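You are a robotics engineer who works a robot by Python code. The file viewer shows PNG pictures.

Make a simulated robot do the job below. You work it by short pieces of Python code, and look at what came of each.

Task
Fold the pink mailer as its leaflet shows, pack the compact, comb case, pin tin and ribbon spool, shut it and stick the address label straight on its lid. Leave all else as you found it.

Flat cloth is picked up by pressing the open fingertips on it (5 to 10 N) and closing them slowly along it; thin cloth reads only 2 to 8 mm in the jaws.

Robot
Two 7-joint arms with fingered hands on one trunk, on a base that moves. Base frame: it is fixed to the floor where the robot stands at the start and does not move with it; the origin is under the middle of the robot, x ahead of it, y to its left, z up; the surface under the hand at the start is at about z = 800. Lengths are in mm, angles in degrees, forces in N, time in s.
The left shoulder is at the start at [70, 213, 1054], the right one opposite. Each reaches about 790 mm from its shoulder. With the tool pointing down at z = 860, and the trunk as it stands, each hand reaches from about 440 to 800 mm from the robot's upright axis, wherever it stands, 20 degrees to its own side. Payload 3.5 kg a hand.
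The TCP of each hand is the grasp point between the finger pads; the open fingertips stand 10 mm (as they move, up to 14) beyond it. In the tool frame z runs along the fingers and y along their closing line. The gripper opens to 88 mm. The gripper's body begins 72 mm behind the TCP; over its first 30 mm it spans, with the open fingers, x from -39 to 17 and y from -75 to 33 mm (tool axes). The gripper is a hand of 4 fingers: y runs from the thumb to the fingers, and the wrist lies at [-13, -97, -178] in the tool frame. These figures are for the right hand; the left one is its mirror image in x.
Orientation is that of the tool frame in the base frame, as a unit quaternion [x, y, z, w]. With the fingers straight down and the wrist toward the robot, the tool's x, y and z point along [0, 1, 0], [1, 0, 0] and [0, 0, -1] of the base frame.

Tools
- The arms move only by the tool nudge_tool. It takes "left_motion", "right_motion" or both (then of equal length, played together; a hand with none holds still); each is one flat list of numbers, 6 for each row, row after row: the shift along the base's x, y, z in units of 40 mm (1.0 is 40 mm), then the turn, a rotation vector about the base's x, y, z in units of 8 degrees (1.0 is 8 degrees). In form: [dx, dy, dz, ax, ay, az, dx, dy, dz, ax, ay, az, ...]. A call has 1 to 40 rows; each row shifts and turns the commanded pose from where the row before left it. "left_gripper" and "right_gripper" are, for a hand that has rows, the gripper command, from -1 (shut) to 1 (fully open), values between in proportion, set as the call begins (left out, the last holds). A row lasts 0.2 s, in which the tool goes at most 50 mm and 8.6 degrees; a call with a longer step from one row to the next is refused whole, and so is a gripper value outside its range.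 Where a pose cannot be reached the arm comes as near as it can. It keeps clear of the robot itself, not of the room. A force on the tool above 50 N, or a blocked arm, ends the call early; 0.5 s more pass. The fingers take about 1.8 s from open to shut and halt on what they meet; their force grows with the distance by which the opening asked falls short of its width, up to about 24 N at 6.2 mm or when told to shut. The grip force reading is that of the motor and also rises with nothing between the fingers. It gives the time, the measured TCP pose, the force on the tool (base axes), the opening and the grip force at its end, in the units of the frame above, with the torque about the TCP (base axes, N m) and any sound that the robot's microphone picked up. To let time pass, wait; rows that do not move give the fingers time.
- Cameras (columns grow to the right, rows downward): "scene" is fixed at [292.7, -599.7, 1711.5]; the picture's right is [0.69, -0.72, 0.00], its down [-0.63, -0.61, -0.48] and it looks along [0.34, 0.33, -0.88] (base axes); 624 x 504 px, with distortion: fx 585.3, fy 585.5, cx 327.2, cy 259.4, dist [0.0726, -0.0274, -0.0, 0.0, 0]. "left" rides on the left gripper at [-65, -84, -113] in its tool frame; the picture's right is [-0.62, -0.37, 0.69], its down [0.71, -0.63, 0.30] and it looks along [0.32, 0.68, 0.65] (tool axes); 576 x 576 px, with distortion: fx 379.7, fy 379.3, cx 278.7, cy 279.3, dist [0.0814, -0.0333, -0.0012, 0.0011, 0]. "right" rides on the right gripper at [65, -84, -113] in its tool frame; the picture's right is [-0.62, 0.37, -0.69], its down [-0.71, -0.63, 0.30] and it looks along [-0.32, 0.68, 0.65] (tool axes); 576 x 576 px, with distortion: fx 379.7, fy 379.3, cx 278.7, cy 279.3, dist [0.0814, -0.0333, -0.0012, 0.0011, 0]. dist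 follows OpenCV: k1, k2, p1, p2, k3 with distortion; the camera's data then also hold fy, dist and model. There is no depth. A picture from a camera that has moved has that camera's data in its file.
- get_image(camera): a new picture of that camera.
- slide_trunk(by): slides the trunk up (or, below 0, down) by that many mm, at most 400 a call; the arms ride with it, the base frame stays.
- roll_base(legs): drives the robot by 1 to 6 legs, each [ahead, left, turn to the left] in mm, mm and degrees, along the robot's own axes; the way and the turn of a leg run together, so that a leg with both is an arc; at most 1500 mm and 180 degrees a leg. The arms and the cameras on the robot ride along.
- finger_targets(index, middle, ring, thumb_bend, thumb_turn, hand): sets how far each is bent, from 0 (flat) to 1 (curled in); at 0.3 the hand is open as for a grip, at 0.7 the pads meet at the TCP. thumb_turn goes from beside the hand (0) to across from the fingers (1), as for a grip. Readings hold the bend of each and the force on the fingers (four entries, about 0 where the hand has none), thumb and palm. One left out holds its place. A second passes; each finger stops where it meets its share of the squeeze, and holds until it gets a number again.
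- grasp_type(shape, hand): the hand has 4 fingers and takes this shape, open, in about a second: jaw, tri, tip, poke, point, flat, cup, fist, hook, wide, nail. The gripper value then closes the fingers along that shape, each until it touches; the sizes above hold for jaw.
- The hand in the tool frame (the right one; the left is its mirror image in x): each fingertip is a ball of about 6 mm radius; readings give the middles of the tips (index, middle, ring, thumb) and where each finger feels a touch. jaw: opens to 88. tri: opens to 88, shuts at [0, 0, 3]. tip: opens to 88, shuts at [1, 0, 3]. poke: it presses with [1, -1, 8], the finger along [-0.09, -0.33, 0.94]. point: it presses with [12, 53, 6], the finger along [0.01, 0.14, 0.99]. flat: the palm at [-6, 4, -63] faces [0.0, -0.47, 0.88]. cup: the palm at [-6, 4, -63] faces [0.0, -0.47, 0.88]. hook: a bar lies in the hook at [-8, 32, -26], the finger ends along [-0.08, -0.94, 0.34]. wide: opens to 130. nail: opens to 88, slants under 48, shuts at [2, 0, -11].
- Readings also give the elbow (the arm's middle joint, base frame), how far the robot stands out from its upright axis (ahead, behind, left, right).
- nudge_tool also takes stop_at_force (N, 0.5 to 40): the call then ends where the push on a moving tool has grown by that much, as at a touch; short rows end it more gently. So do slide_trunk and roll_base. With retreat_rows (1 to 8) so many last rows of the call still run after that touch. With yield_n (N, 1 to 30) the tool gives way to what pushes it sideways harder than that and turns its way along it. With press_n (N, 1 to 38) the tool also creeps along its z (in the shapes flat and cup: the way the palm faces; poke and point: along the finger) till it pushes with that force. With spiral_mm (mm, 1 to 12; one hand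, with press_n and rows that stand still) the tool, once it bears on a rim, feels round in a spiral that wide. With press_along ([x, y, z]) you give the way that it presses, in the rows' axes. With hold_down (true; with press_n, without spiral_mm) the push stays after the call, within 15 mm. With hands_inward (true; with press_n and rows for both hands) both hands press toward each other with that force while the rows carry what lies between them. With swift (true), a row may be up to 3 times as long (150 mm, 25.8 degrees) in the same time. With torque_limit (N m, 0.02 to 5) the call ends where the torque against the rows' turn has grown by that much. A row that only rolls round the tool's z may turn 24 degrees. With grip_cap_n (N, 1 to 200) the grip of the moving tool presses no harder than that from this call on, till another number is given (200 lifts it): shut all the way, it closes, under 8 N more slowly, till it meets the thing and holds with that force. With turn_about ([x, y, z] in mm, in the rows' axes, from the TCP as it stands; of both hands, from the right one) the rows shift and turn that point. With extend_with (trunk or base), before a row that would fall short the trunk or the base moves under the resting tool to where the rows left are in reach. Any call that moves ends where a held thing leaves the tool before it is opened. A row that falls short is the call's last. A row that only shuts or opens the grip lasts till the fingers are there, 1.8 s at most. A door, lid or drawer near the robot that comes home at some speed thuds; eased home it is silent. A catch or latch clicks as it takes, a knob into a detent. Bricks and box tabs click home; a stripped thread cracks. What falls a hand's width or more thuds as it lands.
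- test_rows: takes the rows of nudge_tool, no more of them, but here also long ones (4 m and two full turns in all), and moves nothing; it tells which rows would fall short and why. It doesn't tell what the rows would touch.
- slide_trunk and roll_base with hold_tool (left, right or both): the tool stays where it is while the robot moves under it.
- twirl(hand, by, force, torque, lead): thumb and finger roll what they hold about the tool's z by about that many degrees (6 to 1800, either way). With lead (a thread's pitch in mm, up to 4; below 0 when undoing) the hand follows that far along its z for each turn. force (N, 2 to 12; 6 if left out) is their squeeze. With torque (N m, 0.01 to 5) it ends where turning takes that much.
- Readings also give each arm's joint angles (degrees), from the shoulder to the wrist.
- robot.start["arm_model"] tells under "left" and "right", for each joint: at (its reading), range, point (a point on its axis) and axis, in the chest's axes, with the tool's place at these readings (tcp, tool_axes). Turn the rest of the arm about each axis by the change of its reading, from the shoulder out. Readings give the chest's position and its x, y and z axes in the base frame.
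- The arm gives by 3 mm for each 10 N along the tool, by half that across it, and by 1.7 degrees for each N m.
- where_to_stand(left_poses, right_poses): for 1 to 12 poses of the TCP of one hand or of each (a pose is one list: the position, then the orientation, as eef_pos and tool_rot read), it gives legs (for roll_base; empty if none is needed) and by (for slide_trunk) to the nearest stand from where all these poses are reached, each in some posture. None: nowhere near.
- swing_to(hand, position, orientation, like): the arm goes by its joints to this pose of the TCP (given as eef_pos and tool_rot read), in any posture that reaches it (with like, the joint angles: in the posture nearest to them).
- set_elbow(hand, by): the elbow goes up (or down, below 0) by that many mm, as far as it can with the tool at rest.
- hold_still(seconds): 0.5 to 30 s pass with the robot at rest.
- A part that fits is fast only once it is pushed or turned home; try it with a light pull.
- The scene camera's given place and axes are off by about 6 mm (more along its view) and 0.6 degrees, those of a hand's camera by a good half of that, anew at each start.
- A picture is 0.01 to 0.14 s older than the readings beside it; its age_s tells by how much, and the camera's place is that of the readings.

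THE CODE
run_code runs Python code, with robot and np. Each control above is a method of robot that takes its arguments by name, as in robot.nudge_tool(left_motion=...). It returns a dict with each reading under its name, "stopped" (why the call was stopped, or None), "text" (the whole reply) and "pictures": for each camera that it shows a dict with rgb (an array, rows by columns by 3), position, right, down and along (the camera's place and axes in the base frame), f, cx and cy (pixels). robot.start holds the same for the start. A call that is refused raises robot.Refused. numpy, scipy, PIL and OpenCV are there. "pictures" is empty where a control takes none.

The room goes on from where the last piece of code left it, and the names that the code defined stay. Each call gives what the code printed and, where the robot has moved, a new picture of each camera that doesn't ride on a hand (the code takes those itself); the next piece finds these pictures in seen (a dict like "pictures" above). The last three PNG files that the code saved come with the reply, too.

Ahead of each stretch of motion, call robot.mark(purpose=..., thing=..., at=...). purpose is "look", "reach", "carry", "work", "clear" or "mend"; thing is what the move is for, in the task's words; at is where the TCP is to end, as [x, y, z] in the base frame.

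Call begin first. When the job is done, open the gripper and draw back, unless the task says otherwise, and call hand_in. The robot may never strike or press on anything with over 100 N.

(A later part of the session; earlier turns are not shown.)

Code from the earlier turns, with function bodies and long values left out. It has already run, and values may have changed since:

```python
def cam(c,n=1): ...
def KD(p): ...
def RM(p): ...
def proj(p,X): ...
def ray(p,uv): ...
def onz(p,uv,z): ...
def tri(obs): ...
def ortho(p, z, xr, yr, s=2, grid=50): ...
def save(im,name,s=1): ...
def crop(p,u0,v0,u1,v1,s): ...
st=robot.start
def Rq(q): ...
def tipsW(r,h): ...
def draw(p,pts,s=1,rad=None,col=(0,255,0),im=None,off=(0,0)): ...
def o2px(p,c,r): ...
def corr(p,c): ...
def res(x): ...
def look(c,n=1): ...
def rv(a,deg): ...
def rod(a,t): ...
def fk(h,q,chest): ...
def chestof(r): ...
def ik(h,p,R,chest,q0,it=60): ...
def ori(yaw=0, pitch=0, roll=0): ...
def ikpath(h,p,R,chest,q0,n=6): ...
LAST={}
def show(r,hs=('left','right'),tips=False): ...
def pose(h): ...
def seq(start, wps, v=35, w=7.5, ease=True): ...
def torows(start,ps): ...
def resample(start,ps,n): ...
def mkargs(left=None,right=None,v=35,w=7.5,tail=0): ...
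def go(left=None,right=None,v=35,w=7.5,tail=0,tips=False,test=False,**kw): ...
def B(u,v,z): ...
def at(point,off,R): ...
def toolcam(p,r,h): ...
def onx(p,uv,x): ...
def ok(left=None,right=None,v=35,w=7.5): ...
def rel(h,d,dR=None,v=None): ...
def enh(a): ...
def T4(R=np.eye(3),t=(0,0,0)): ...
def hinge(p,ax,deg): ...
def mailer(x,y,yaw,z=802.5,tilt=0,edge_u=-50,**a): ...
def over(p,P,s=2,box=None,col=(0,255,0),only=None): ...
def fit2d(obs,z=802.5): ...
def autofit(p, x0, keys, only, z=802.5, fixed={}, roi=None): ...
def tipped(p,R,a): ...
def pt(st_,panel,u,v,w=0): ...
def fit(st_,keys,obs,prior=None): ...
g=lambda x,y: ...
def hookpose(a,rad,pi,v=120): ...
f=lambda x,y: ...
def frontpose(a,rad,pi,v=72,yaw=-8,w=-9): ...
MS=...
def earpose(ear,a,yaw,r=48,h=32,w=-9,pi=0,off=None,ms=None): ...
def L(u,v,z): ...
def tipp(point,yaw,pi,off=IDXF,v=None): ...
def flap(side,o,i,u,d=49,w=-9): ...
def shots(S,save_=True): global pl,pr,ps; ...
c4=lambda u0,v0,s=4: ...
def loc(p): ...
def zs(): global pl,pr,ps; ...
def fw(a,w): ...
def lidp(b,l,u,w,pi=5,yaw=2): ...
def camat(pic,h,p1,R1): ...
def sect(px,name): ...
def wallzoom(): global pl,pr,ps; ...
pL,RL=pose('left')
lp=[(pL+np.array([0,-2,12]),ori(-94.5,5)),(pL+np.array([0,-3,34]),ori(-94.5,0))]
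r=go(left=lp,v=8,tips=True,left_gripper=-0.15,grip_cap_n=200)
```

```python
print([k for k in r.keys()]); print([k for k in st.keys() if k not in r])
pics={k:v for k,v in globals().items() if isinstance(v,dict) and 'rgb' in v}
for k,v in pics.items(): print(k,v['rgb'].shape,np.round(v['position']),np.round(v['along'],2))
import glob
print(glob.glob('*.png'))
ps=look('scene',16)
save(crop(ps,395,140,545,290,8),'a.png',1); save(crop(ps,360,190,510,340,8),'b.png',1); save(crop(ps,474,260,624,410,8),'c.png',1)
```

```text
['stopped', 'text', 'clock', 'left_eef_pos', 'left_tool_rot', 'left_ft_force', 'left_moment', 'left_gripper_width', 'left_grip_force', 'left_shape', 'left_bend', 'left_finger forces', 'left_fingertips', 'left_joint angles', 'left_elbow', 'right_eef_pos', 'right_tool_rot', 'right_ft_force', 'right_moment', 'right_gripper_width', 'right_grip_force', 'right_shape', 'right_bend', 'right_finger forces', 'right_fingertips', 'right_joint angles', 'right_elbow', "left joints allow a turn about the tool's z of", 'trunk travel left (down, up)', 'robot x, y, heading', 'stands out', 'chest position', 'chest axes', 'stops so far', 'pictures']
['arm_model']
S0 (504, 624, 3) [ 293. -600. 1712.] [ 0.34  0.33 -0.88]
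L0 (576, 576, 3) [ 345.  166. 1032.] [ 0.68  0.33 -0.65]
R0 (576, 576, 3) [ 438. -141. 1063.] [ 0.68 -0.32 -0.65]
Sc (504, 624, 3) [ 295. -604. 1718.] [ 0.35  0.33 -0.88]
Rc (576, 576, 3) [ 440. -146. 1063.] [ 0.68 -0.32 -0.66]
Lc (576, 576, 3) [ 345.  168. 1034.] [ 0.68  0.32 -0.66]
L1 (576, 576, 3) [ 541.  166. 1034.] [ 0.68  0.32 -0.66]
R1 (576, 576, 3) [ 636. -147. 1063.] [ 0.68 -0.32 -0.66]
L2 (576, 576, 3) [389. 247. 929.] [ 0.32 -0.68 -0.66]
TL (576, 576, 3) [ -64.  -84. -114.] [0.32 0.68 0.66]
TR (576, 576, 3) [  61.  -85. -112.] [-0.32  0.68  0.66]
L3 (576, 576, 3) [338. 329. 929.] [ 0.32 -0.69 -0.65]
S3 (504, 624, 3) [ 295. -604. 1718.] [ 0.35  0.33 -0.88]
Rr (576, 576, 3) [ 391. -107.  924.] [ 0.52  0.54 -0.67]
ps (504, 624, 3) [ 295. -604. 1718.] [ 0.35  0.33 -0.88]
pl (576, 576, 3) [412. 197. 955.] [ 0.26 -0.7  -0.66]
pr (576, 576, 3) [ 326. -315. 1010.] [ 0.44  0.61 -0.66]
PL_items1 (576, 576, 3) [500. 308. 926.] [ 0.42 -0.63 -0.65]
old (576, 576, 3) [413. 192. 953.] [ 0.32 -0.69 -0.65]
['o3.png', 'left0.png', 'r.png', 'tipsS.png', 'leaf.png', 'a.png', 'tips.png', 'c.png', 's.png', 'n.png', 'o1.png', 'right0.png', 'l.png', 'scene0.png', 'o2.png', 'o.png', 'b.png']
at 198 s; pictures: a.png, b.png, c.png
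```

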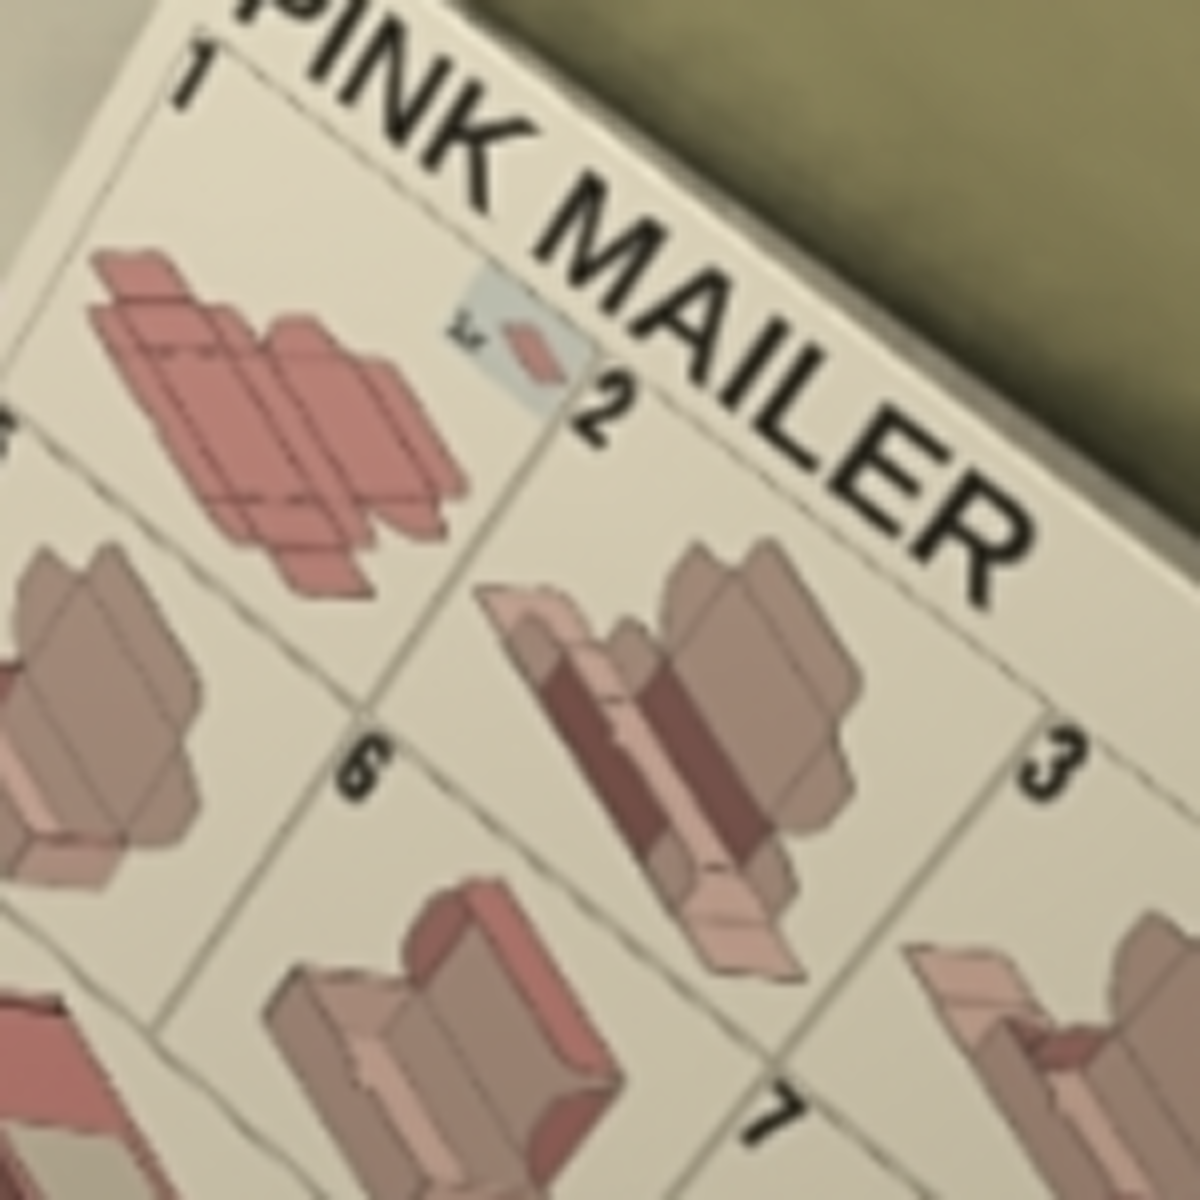

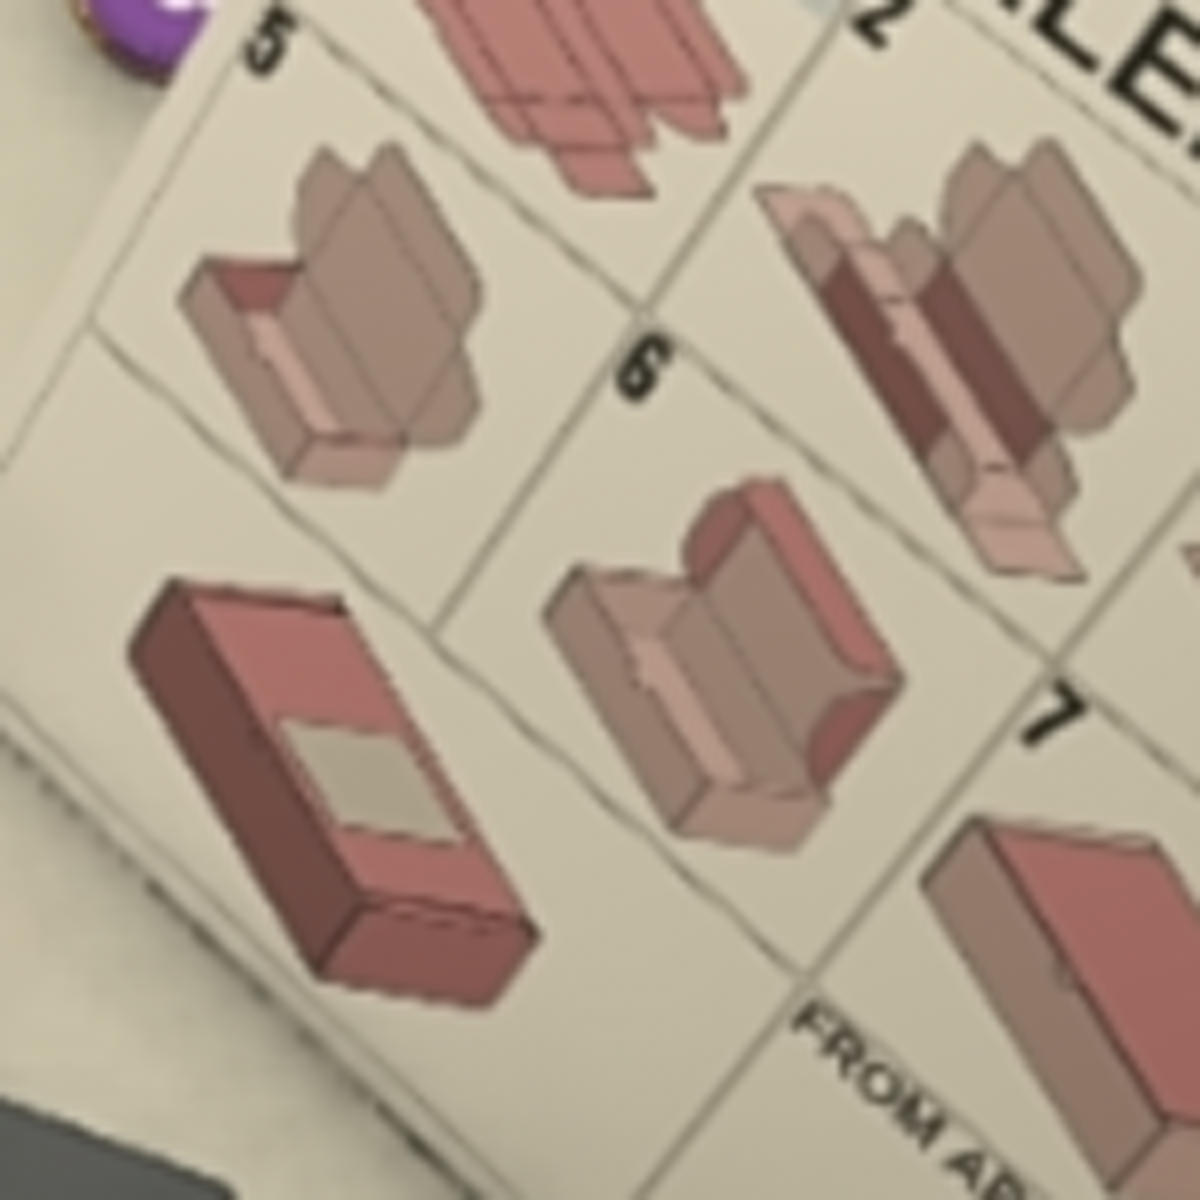

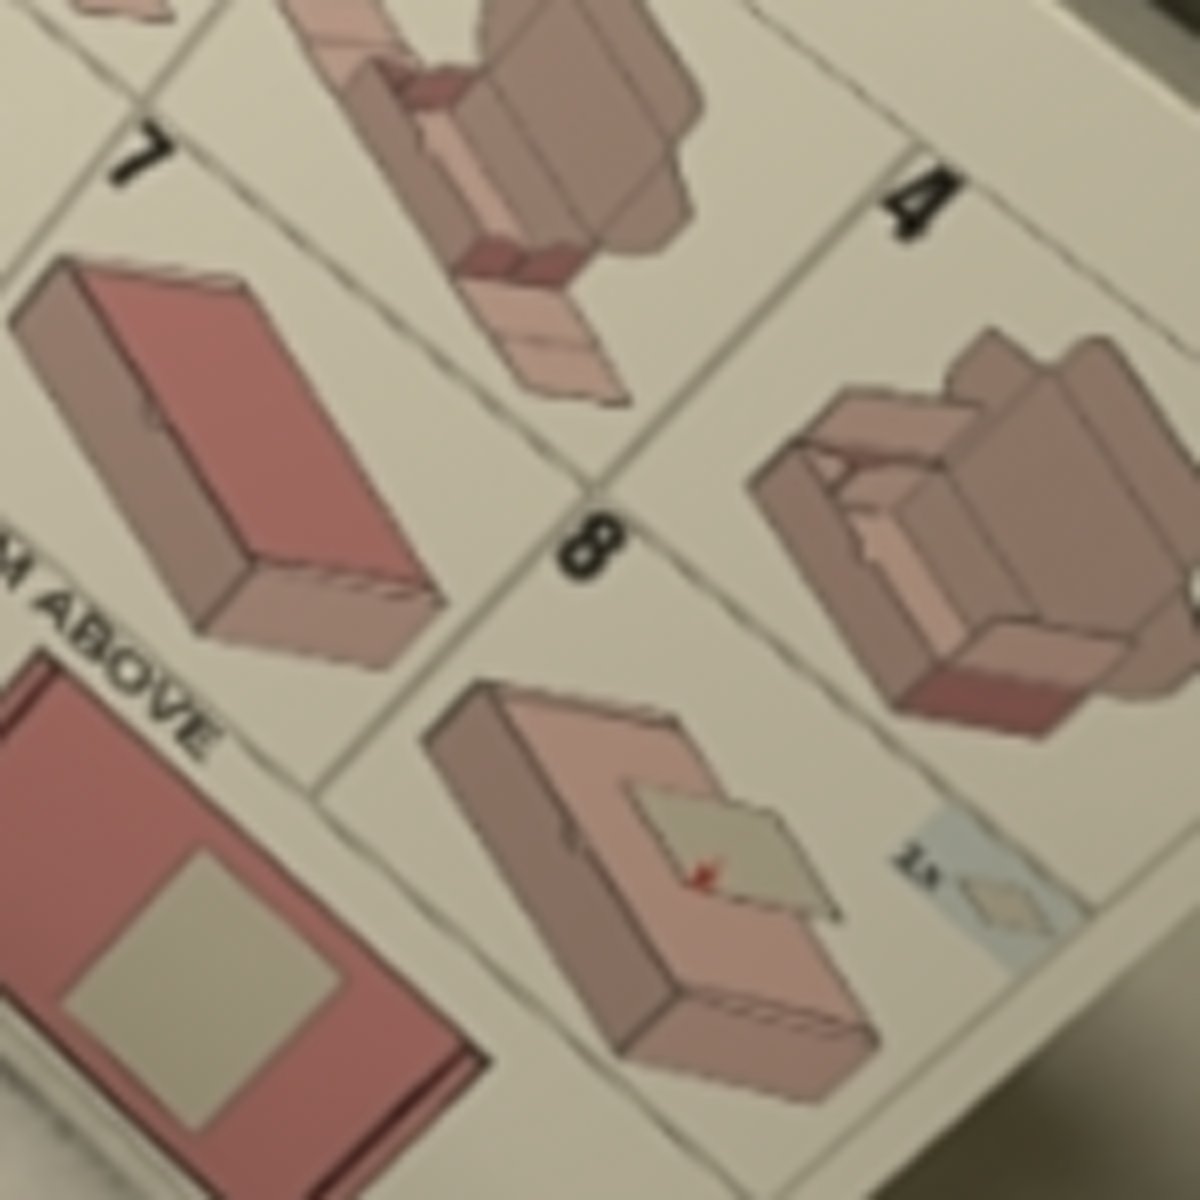

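```python
pl=look('left',3); pr=look('right',3)
obs=[('oL',(-75,114,-3),pl,g(991,550)),('oL',(75,114,-3),pl,g(522,960)),('floor',(-54,-109.5),pl,g(529,226)),('floor',(-24.5,-109.5),pl,g(486,288)),('floor',(24.5,-109.5),pl,g(419,379)),('floor',(54,-109.5),pl,g(382,431)),('feR',(-124,-182.5),pl,g(402,36)),('beR',(124,-182.5),pl,g(235,347))]
S=fit(MS,['x','y','yaw','f','b'],obs); MS.update({k:S[k] for k in ['x','y','yaw']})
yw=-90+MS['yaw']
path=[(L(0,113,832),ori(yw,4)),(L(0,121,826),ori(yw,9))]
robot.mark(purpose="work",thing="left inner panel of the mailer",at=np.round(L(0,121,815)).tolist())
r=robot.finger_targets(index=0.55,middle=0.55,ring=0.55,thumb_bend=0.85,hand='left'); show(r,('left',),tips=True)
r=go(left=path,v=4,tips=True,grip_cap_n=5,tail=2)
print(loc(tipsW(LAST,'left')))
wallzoom()
```

```text
{'x': 462.4, 'y': 5.0, 'yaw': -5.4, 'tilt': 0, 'b': 84.5, 'lid': -6.7, 'f': 91.7, 'feL': 92, 'beL': 92, 'oL': 90, 'iL': 180} res [2.7 2.7 1.2 1.4 1.2 1.5 2.4 3.7]
t 199.2 stopped: None
left [467.5 107.7 838.8] yaw/pitch/roll [-94.8   0.1  -0.3] F [-0.9, -0.1, 0.4] M [-0.11, -0.05, -0.07] w 5.2 ff [8.5, 5.8, 1.1, 0.1, 15.1, 0.0] q [ 108.   26.   34.   87.    5.  -35. -106.]
   bend [0.5, 0.53, 0.53, 0.77, 1.0] tips [[-5.2, 26.8, 4.2], [9.1, 25.1, 2.9], [23.6, 25.2, 1.4], [-3.2, 11.6, -7.2]] 
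   W [[460.0, 81.4, 834.7], [474.4, 81.9, 835.9], [488.9, 80.6, 837.3], [463.4, 96.4, 846.0]]
   left_mean force : [-0.03, -0.14, 0.13]
   left_touch : [[-5.9, 23.4, 4.1], [9.4, 22.0, 3.3], [21.5, 20.6, 1.0], [-3.0, 15.4, -6.7]]
   right_mean force : [0.08, -0.14, 0.01]
   stops so far : 1, the hardest at 51 N
t 201.1 stopped: None
left [474.7 124.7 826.5] yaw/pitch/roll [-95.3   8.6   0.2] F [-0.5, 0.5, 2.5] M [0.04, -0.04, -0.02] w 6.0 ff [6.1, 1.6, 1.5, 0.1, 8.1, 0.0] q [ 102.   31.   35.   81.   -2.  -42. -110.]
   bend [0.49, 0.52, 0.55, 0.81, 1.0] tips [[-6.3, 27.8, 4.1], [10.9, 26.0, 3.9], [24.6, 23.7, 0.1], [-4.3, 9.5, -6.9]] 
   W [[465.8, 97.3, 826.6], [483.1, 97.5, 826.6], [497.0, 99.1, 830.0], [469.6, 116.8, 834.7]]
right [ 400.1 -244.1  898.6] yaw/pitch/roll [79.8  0.1 -0.1] F [0.2, -0.7, -0.4] M [0.01, 0.01, 0.03] w 97.4 ff [0.0, 0.0, 0.0, 0.0, 0.0, 0.0] q [ 138.   37.   -1.  110.  -12.  -31. -100.]
   bend [0.0, 0.92, 0.92, 0.6, 0.97] tips [[10.4, 81.1, -21.0], [-8.9, -10.6, -35.8], [-19.4, -12.7, -39.9], [2.9, -28.8, 1.7]] 
   W [[404.2, -162.5, 919.8], [406.9, -256.2, 934.4], [416.9, -260.1, 938.5], [392.1, -271.9, 896.8]]
   left_mean force : [-0.49, -0.83, 2.98]
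   left_touch : [[-9.9, 25.9, -42.0], [9.2, 20.5, 2.7], [22.3, 18.6, -1.1], [-2.6, 13.6, -6.4]]
   right_mean force : [0.23, 0.07, -0.12]
   left joints allow a turn about the tool's z of : [130.0, -330.0]
   stops so far : 1, the hardest at 51 N
[[ -5.3  92.2  24.1]
 [ 11.9  94.1  24.1]
 [ 25.6  96.9  27.5]
 [ -3.3 112.   32.2]]
at 201 s; pictures: scene, a.png, b.png, c.png
```

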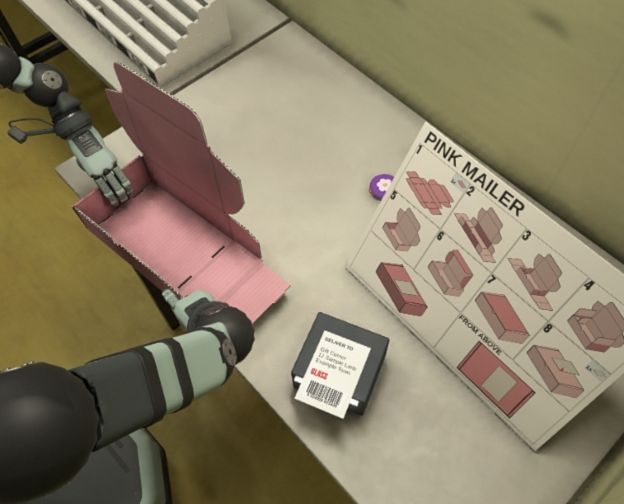

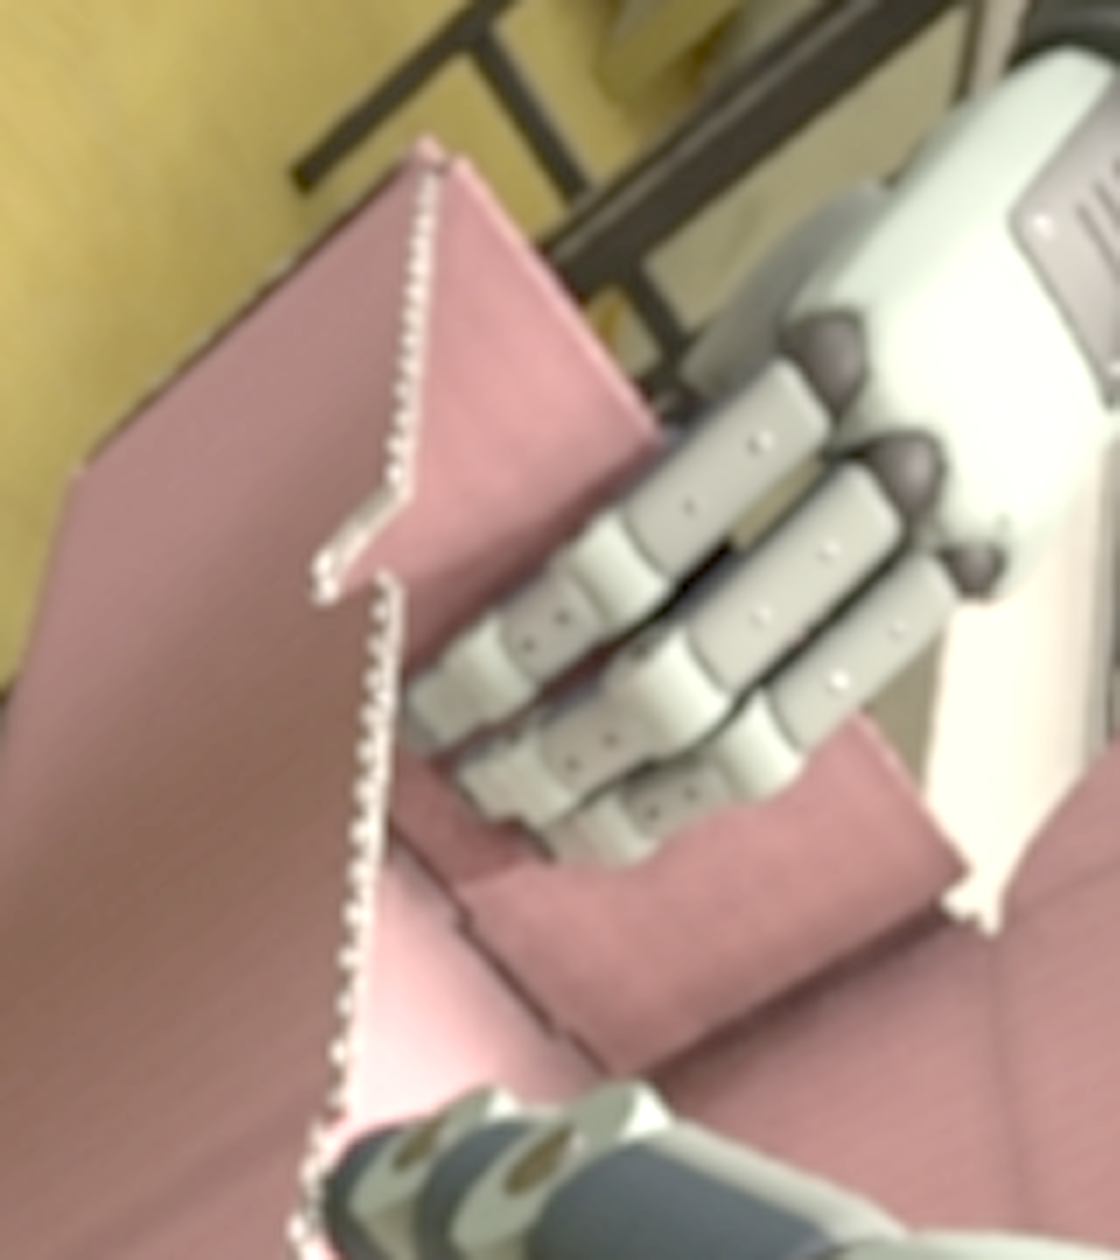

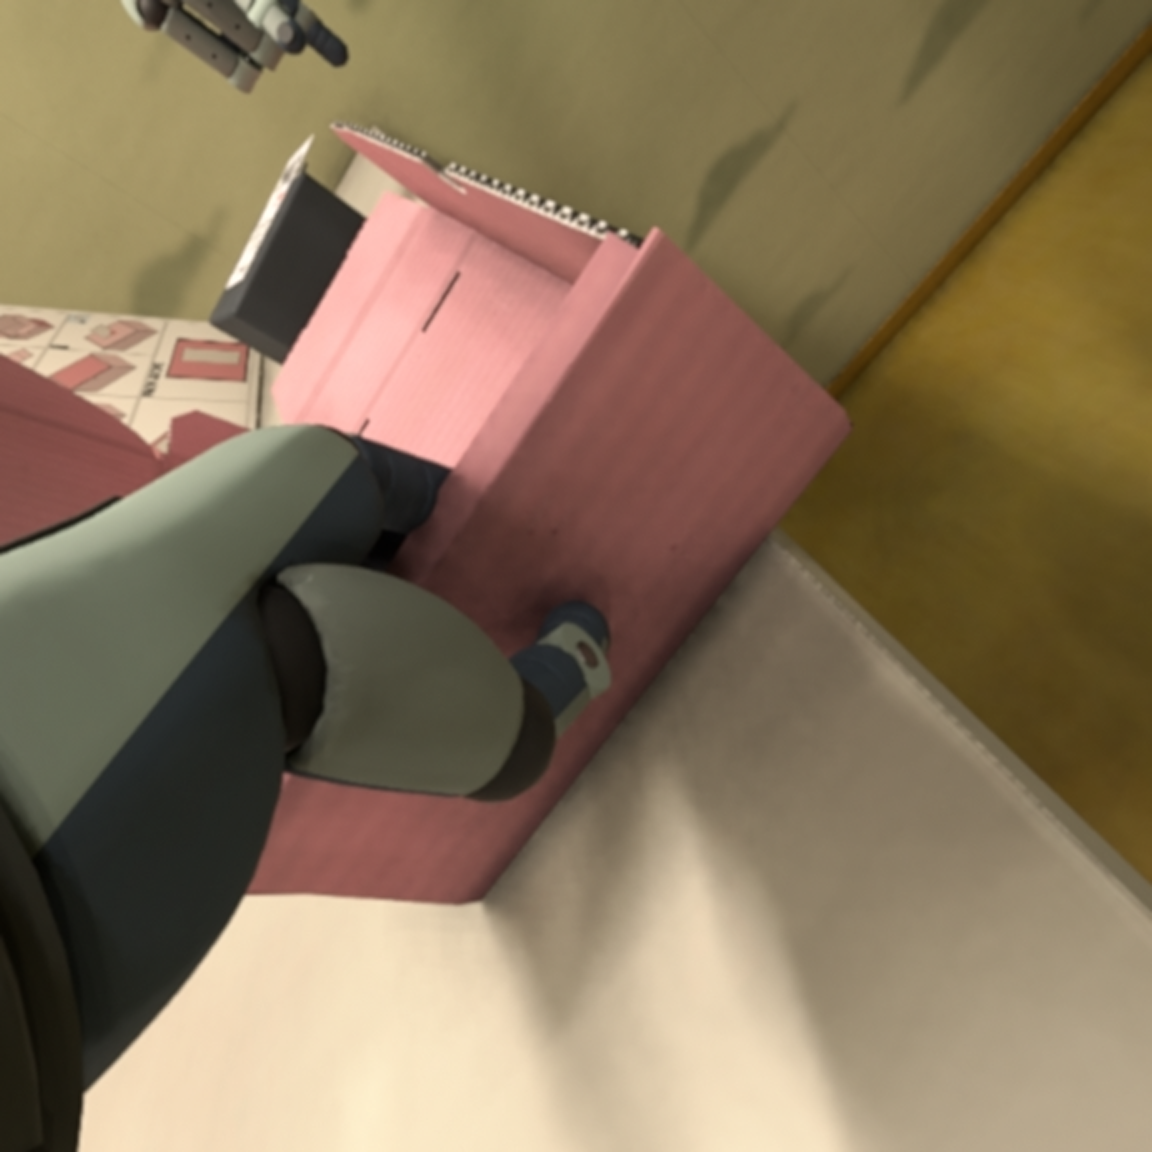

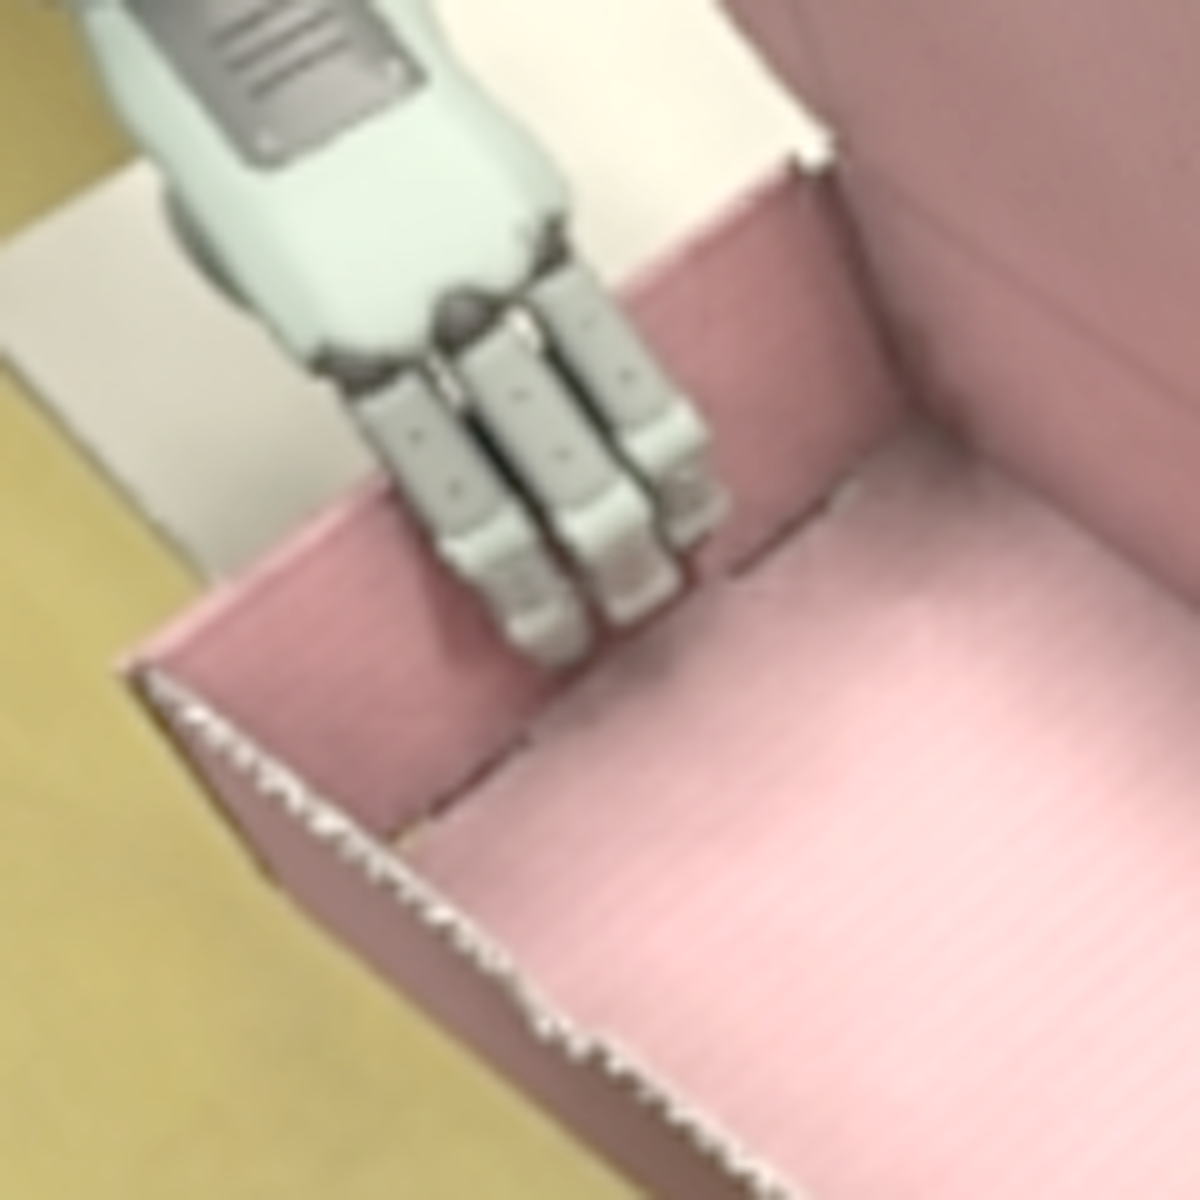

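```python
obs=[('oL',(-75,114,-3),pl,g(850,428)),('oL',(75,114,-3),pl,g(480,903)),('oL',(-75,182,-3),pl,g(660,232)),('floor',(-54,-109.5),pl,g(459,272)),('floor',(-24.5,-109.5),pl,g(425,330)),('feR',(-124,-182.5),pl,g(334,126)),('iR',(-68,-256),pl,g(387,194)),('iR',(68,-256),ps,(290,288)),('floor',(54,-109.5),ps,(223,248)),('floor',(-24.5,-109.5),ps,(191,275))]
S=dict(MS); S.update(roll=5,yaw=2,x=480)
S=fit(S,['x','y','yaw','roll','tilt'],obs)
MS.update({k:S[k] for k in ['x','y','yaw']})
print(loc(tipsW(LAST,'left')))
yw=-90+MS['yaw']-2
Rr=lambda pi,ro: ori(yw,pi,ro)
print((Rr(9,12)@np.array([30,0,0])).round(1),(Rr(9,-12)@np.array([30,0,0])).round(1))
```

```text
{'x': 482.8, 'y': -8.5, 'yaw': 2.8, 'tilt': -1.5, 'b': 88.6, 'lid': -6.7, 'f': 89.4, 'feL': 92, 'beL': 92, 'oL': 90, 'iL': 180, 'roll': 6.1} res [1.6 1.8 1.8 1.1 1.1 3.3 1.9 1.7 1.6 3.4]
[[-11.8 106.5  24.1]
 [  5.5 105.9  24.1]
 [ 19.5 106.8  27.5]
 [ -7.  125.8  32.2]]
[29.3  0.4  6.2] [29.3  0.4 -6.2]
at 201 s; pictures: none, as the robot has not moved
```

```python
path=[(np.array([472,114,826.]),ori(-94,8,-5)),(np.array([469,106,825.]),ori(-93,9,-11))]
robot.mark(purpose="mend",thing="left side wall of the mailer",at=[469,106,825])
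r=go(left=path,v=5,w=3,tips=True,left_gripper=-1,grip_cap_n=4,tail=2)
wallzoom()
```

```text
t 202.8 stopped: None
left [469.2 106.3 824.3] yaw/pitch/roll [-92.8   9.4 -11.2] F [0.1, 0.2, 0.4] M [0.01, -0.01, -0.03] w 19.7 ff [0.6, 0.3, 0.0, 0.0, 1.7, 0.0] q [  98.   27.   39.   73.    0.  -50. -100.]
   bend [0.54, 0.55, 0.55, 0.68, 1.0] tips [[-4.9, 22.7, 3.7], [8.6, 21.4, 2.8], [23.4, 24.5, 0.3], [-0.5, -3.7, 1.5]] 
   W [[463.3, 83.6, 825.3], [476.7, 84.3, 823.3], [491.7, 81.0, 823.4], [468.5, 109.7, 822.4]]
right [ 400.2 -243.8  898.6] yaw/pitch/roll [79.8  0.  -0.1] F [0.1, 0.0, 0.5] M [-0.02, 0.0, -0.02] w 97.4 ff [0.1, 0.1, 0.0, 0.0, 0.1, 0.1] q [ 138.   37.   -1.  110.  -12.  -31. -100.]
   bend [0.0, 0.92, 0.92, 0.6, 0.97] tips [[10.4, 81.1, -21.0], [-8.9, -10.6, -35.8], [-19.4, -12.7, -39.9], [2.9, -28.8, 1.7]] 
   W [[404.3, -162.1, 919.6], [407.0, -255.8, 934.4], [417.0, -259.7, 938.5], [392.2, -271.6, 896.9]]
   left_mean force : [0.14, 0.33, 0.85]
   left_touch : [[-4.6, 17.8, 3.8], [9.7, 16.8, 4.5], None, [0.0, 1.2, 2.5]]
   right_mean force : [-0.02, -0.22, 0.17]
   left joints allow a turn about the tool's z of : [80.0, -190.0]
   stops so far : 1, the hardest at 51 N
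at 203 s; pictures: scene, a.png, b.png, c.png
```

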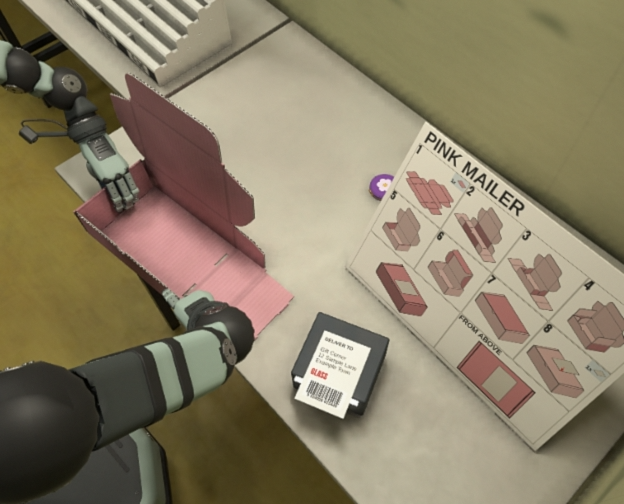

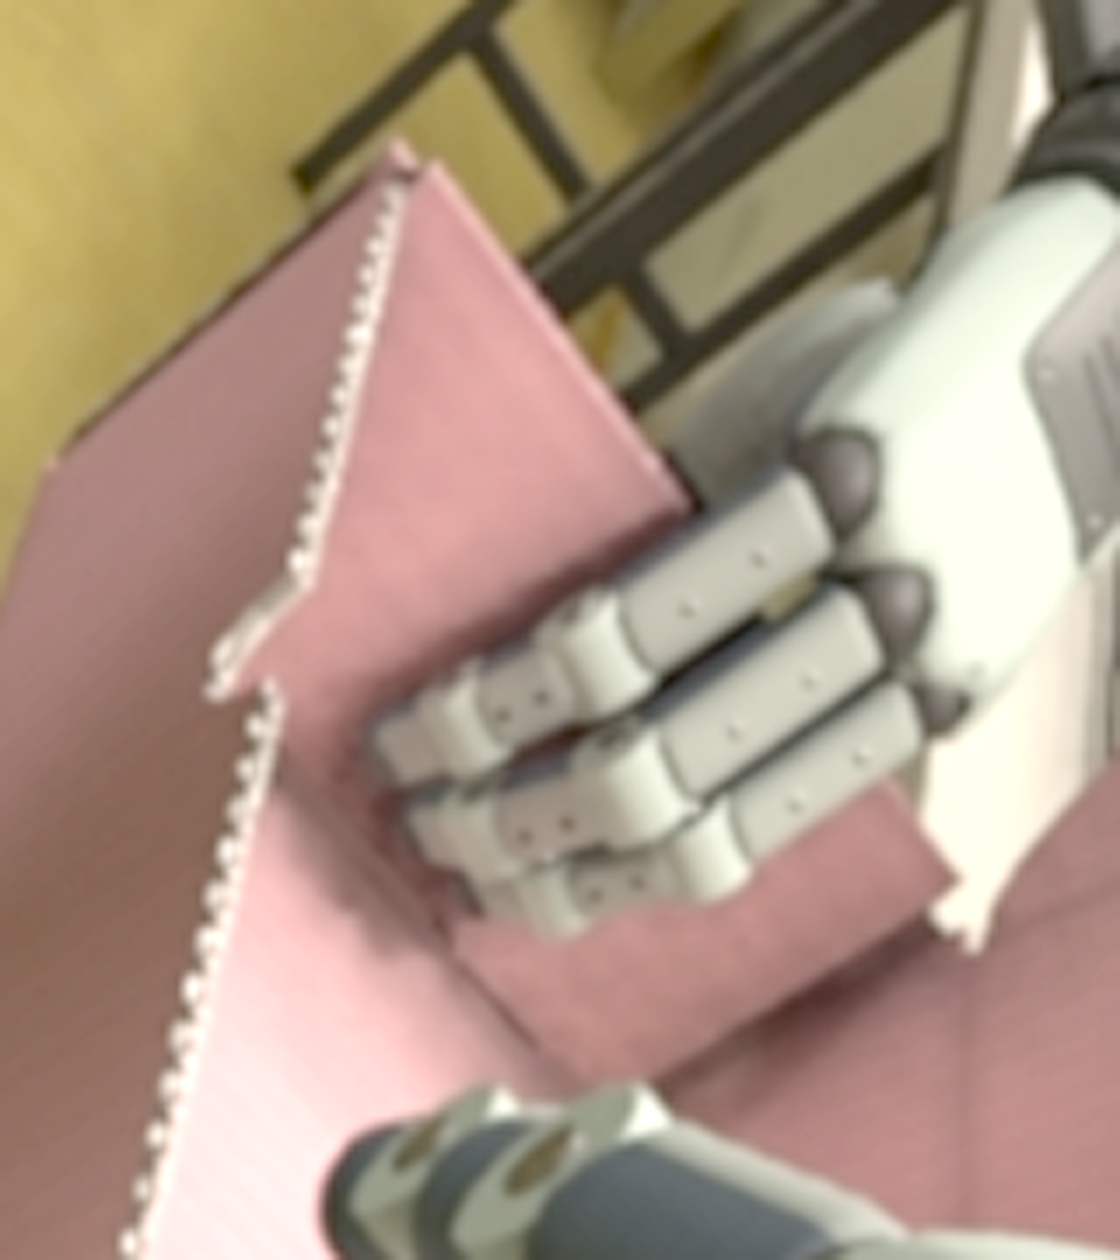

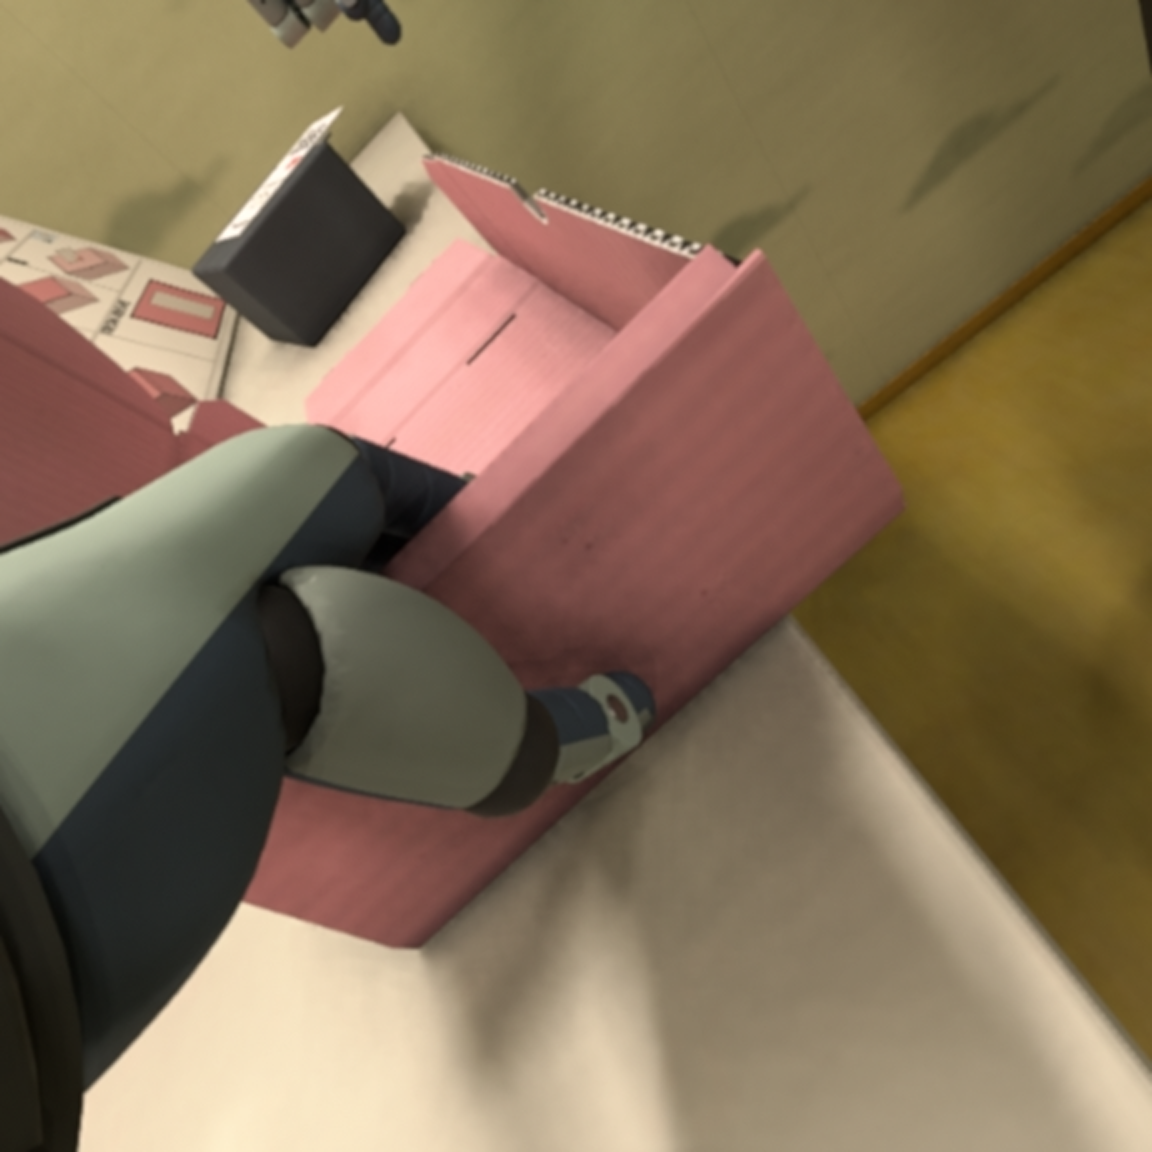

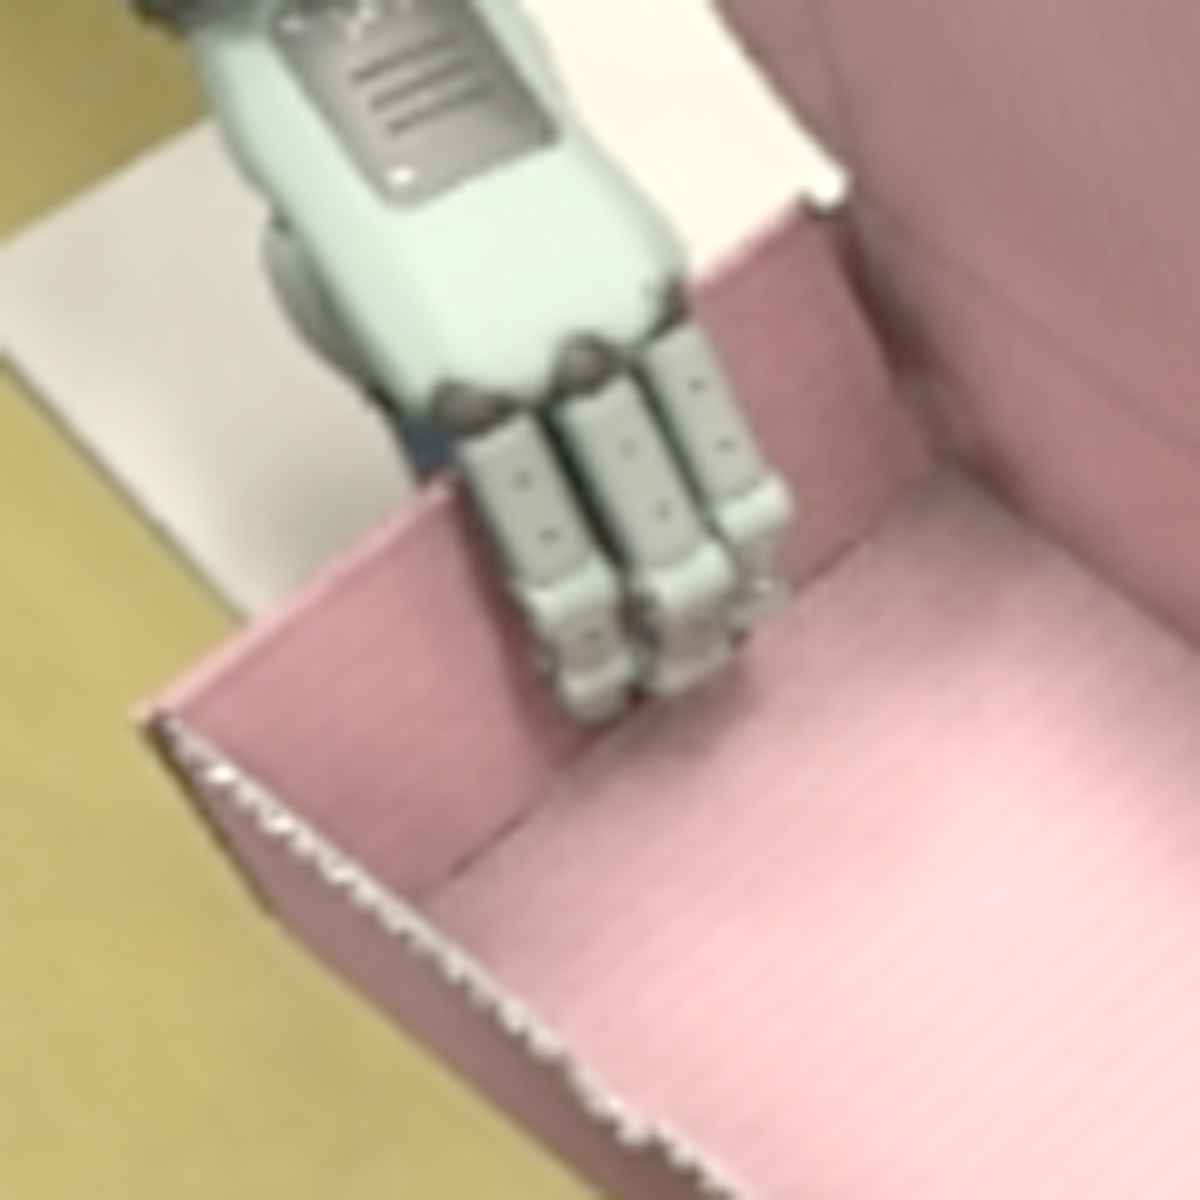

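```python
p,R=pose('left')
robot.mark(purpose="work",thing="left inner panel of the mailer",at=[469,106,814])
r=go(left=[(p+np.array([0,1,-2]),ori(-91,4,-11))],v=5,w=2,tips=True,left_gripper=-1,grip_cap_n=8,tail=2)
r=robot.nudge_tool(left_motion=[0.0]*6*8,press_n=26,press_along=[0,0,-1]); show(r,('left',),tips=True)
wallzoom()
```

```text
t 203.9 stopped: None
left [470.1 108.4 821.9] yaw/pitch/roll [-91.1   4.  -11.1] F [0.4, 0.3, 0.8] M [-0.02, -0.02, -0.03] w 19.1 ff [2.1, 0.2, 0.0, 0.1, 2.3, 0.1] q [100.  25.  37.  75.   3. -47. -99.]
   bend [0.58, 0.58, 0.56, 0.75, 1.0] tips [[-5.7, 20.0, 3.3], [8.8, 20.8, 1.6], [23.0, 21.6, -0.1], [-1.3, 0.6, -0.1]] 
   W [[463.8, 88.3, 821.1], [478.3, 87.4, 820.1], [492.6, 86.4, 819.1], [468.8, 107.8, 822.3]]
right [ 400.3 -244.   898.6] yaw/pitch/roll [79.8  0.1 -0.1] F [0.2, -0.1, 0.1] M [-0.02, 0.02, 0.01] w 97.4 ff [0.0, 0.1, 0.1, 0.0, 0.0, 0.1] q [ 138.   37.   -1.  110.  -12.  -31. -100.]
   bend [0.0, 0.92, 0.92, 0.6, 0.97] tips [[10.4, 81.1, -21.0], [-8.9, -10.6, -35.8], [-19.4, -12.7, -39.9], [2.9, -28.8, 1.7]] 
   W [[404.4, -162.4, 919.8], [407.1, -256.1, 934.4], [417.1, -260.0, 938.5], [392.3, -271.8, 896.8]]
   left_mean force : [-0.07, 0.21, 1.46]
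   left_touch : [[-5.2, 16.7, 2.3], None, None, [0.1, 5.1, 0.9]]
   right_mean force : [-0.18, 0.12, 0.38]
   left joints allow a turn about the tool's z of : [80.0, -180.0]
   stops so far : 1, the hardest at 51 N
t 205.7 stopped: None
left [471.9 106.1 812.1] yaw/pitch/roll [-91.3   4.9  -9.4] F [-4.0, 4.2, 24.8] M [-0.32, -0.69, 0.02] w 17.7 ff [0.8, 3.9, 0.5, 0.0, 4.0, 18.4] q [  98.   25.   37.   73.    1.  -46. -100.]
   bend [0.59, 0.59, 0.57, 0.73, 1.0] tips [[-4.8, 18.8, 2.8], [9.7, 19.0, 2.0], [21.6, 20.5, 0.3], [-2.9, -1.4, 0.3]] 
   W [[466.5, 87.2, 811.7], [481.0, 86.8, 810.2], [493.0, 85.2, 810.0], [469.0, 107.5, 812.2]]
   left_mean force : [-1.81, 3.03, 16.44]
   left_touch : [[-5.9, 15.0, 1.8], [13.1, 17.3, 7.8], [26.0, 20.1, 6.3], [-1.1, 4.7, 0.4]]
   right_mean force : [-0.17, 0.1, 0.19]
   left joints allow a turn about the tool's z of : [60.0, -180.0]
   stops so far : 1, the hardest at 51 N
at 206 s; pictures: scene, a.png, b.png, c.png
```

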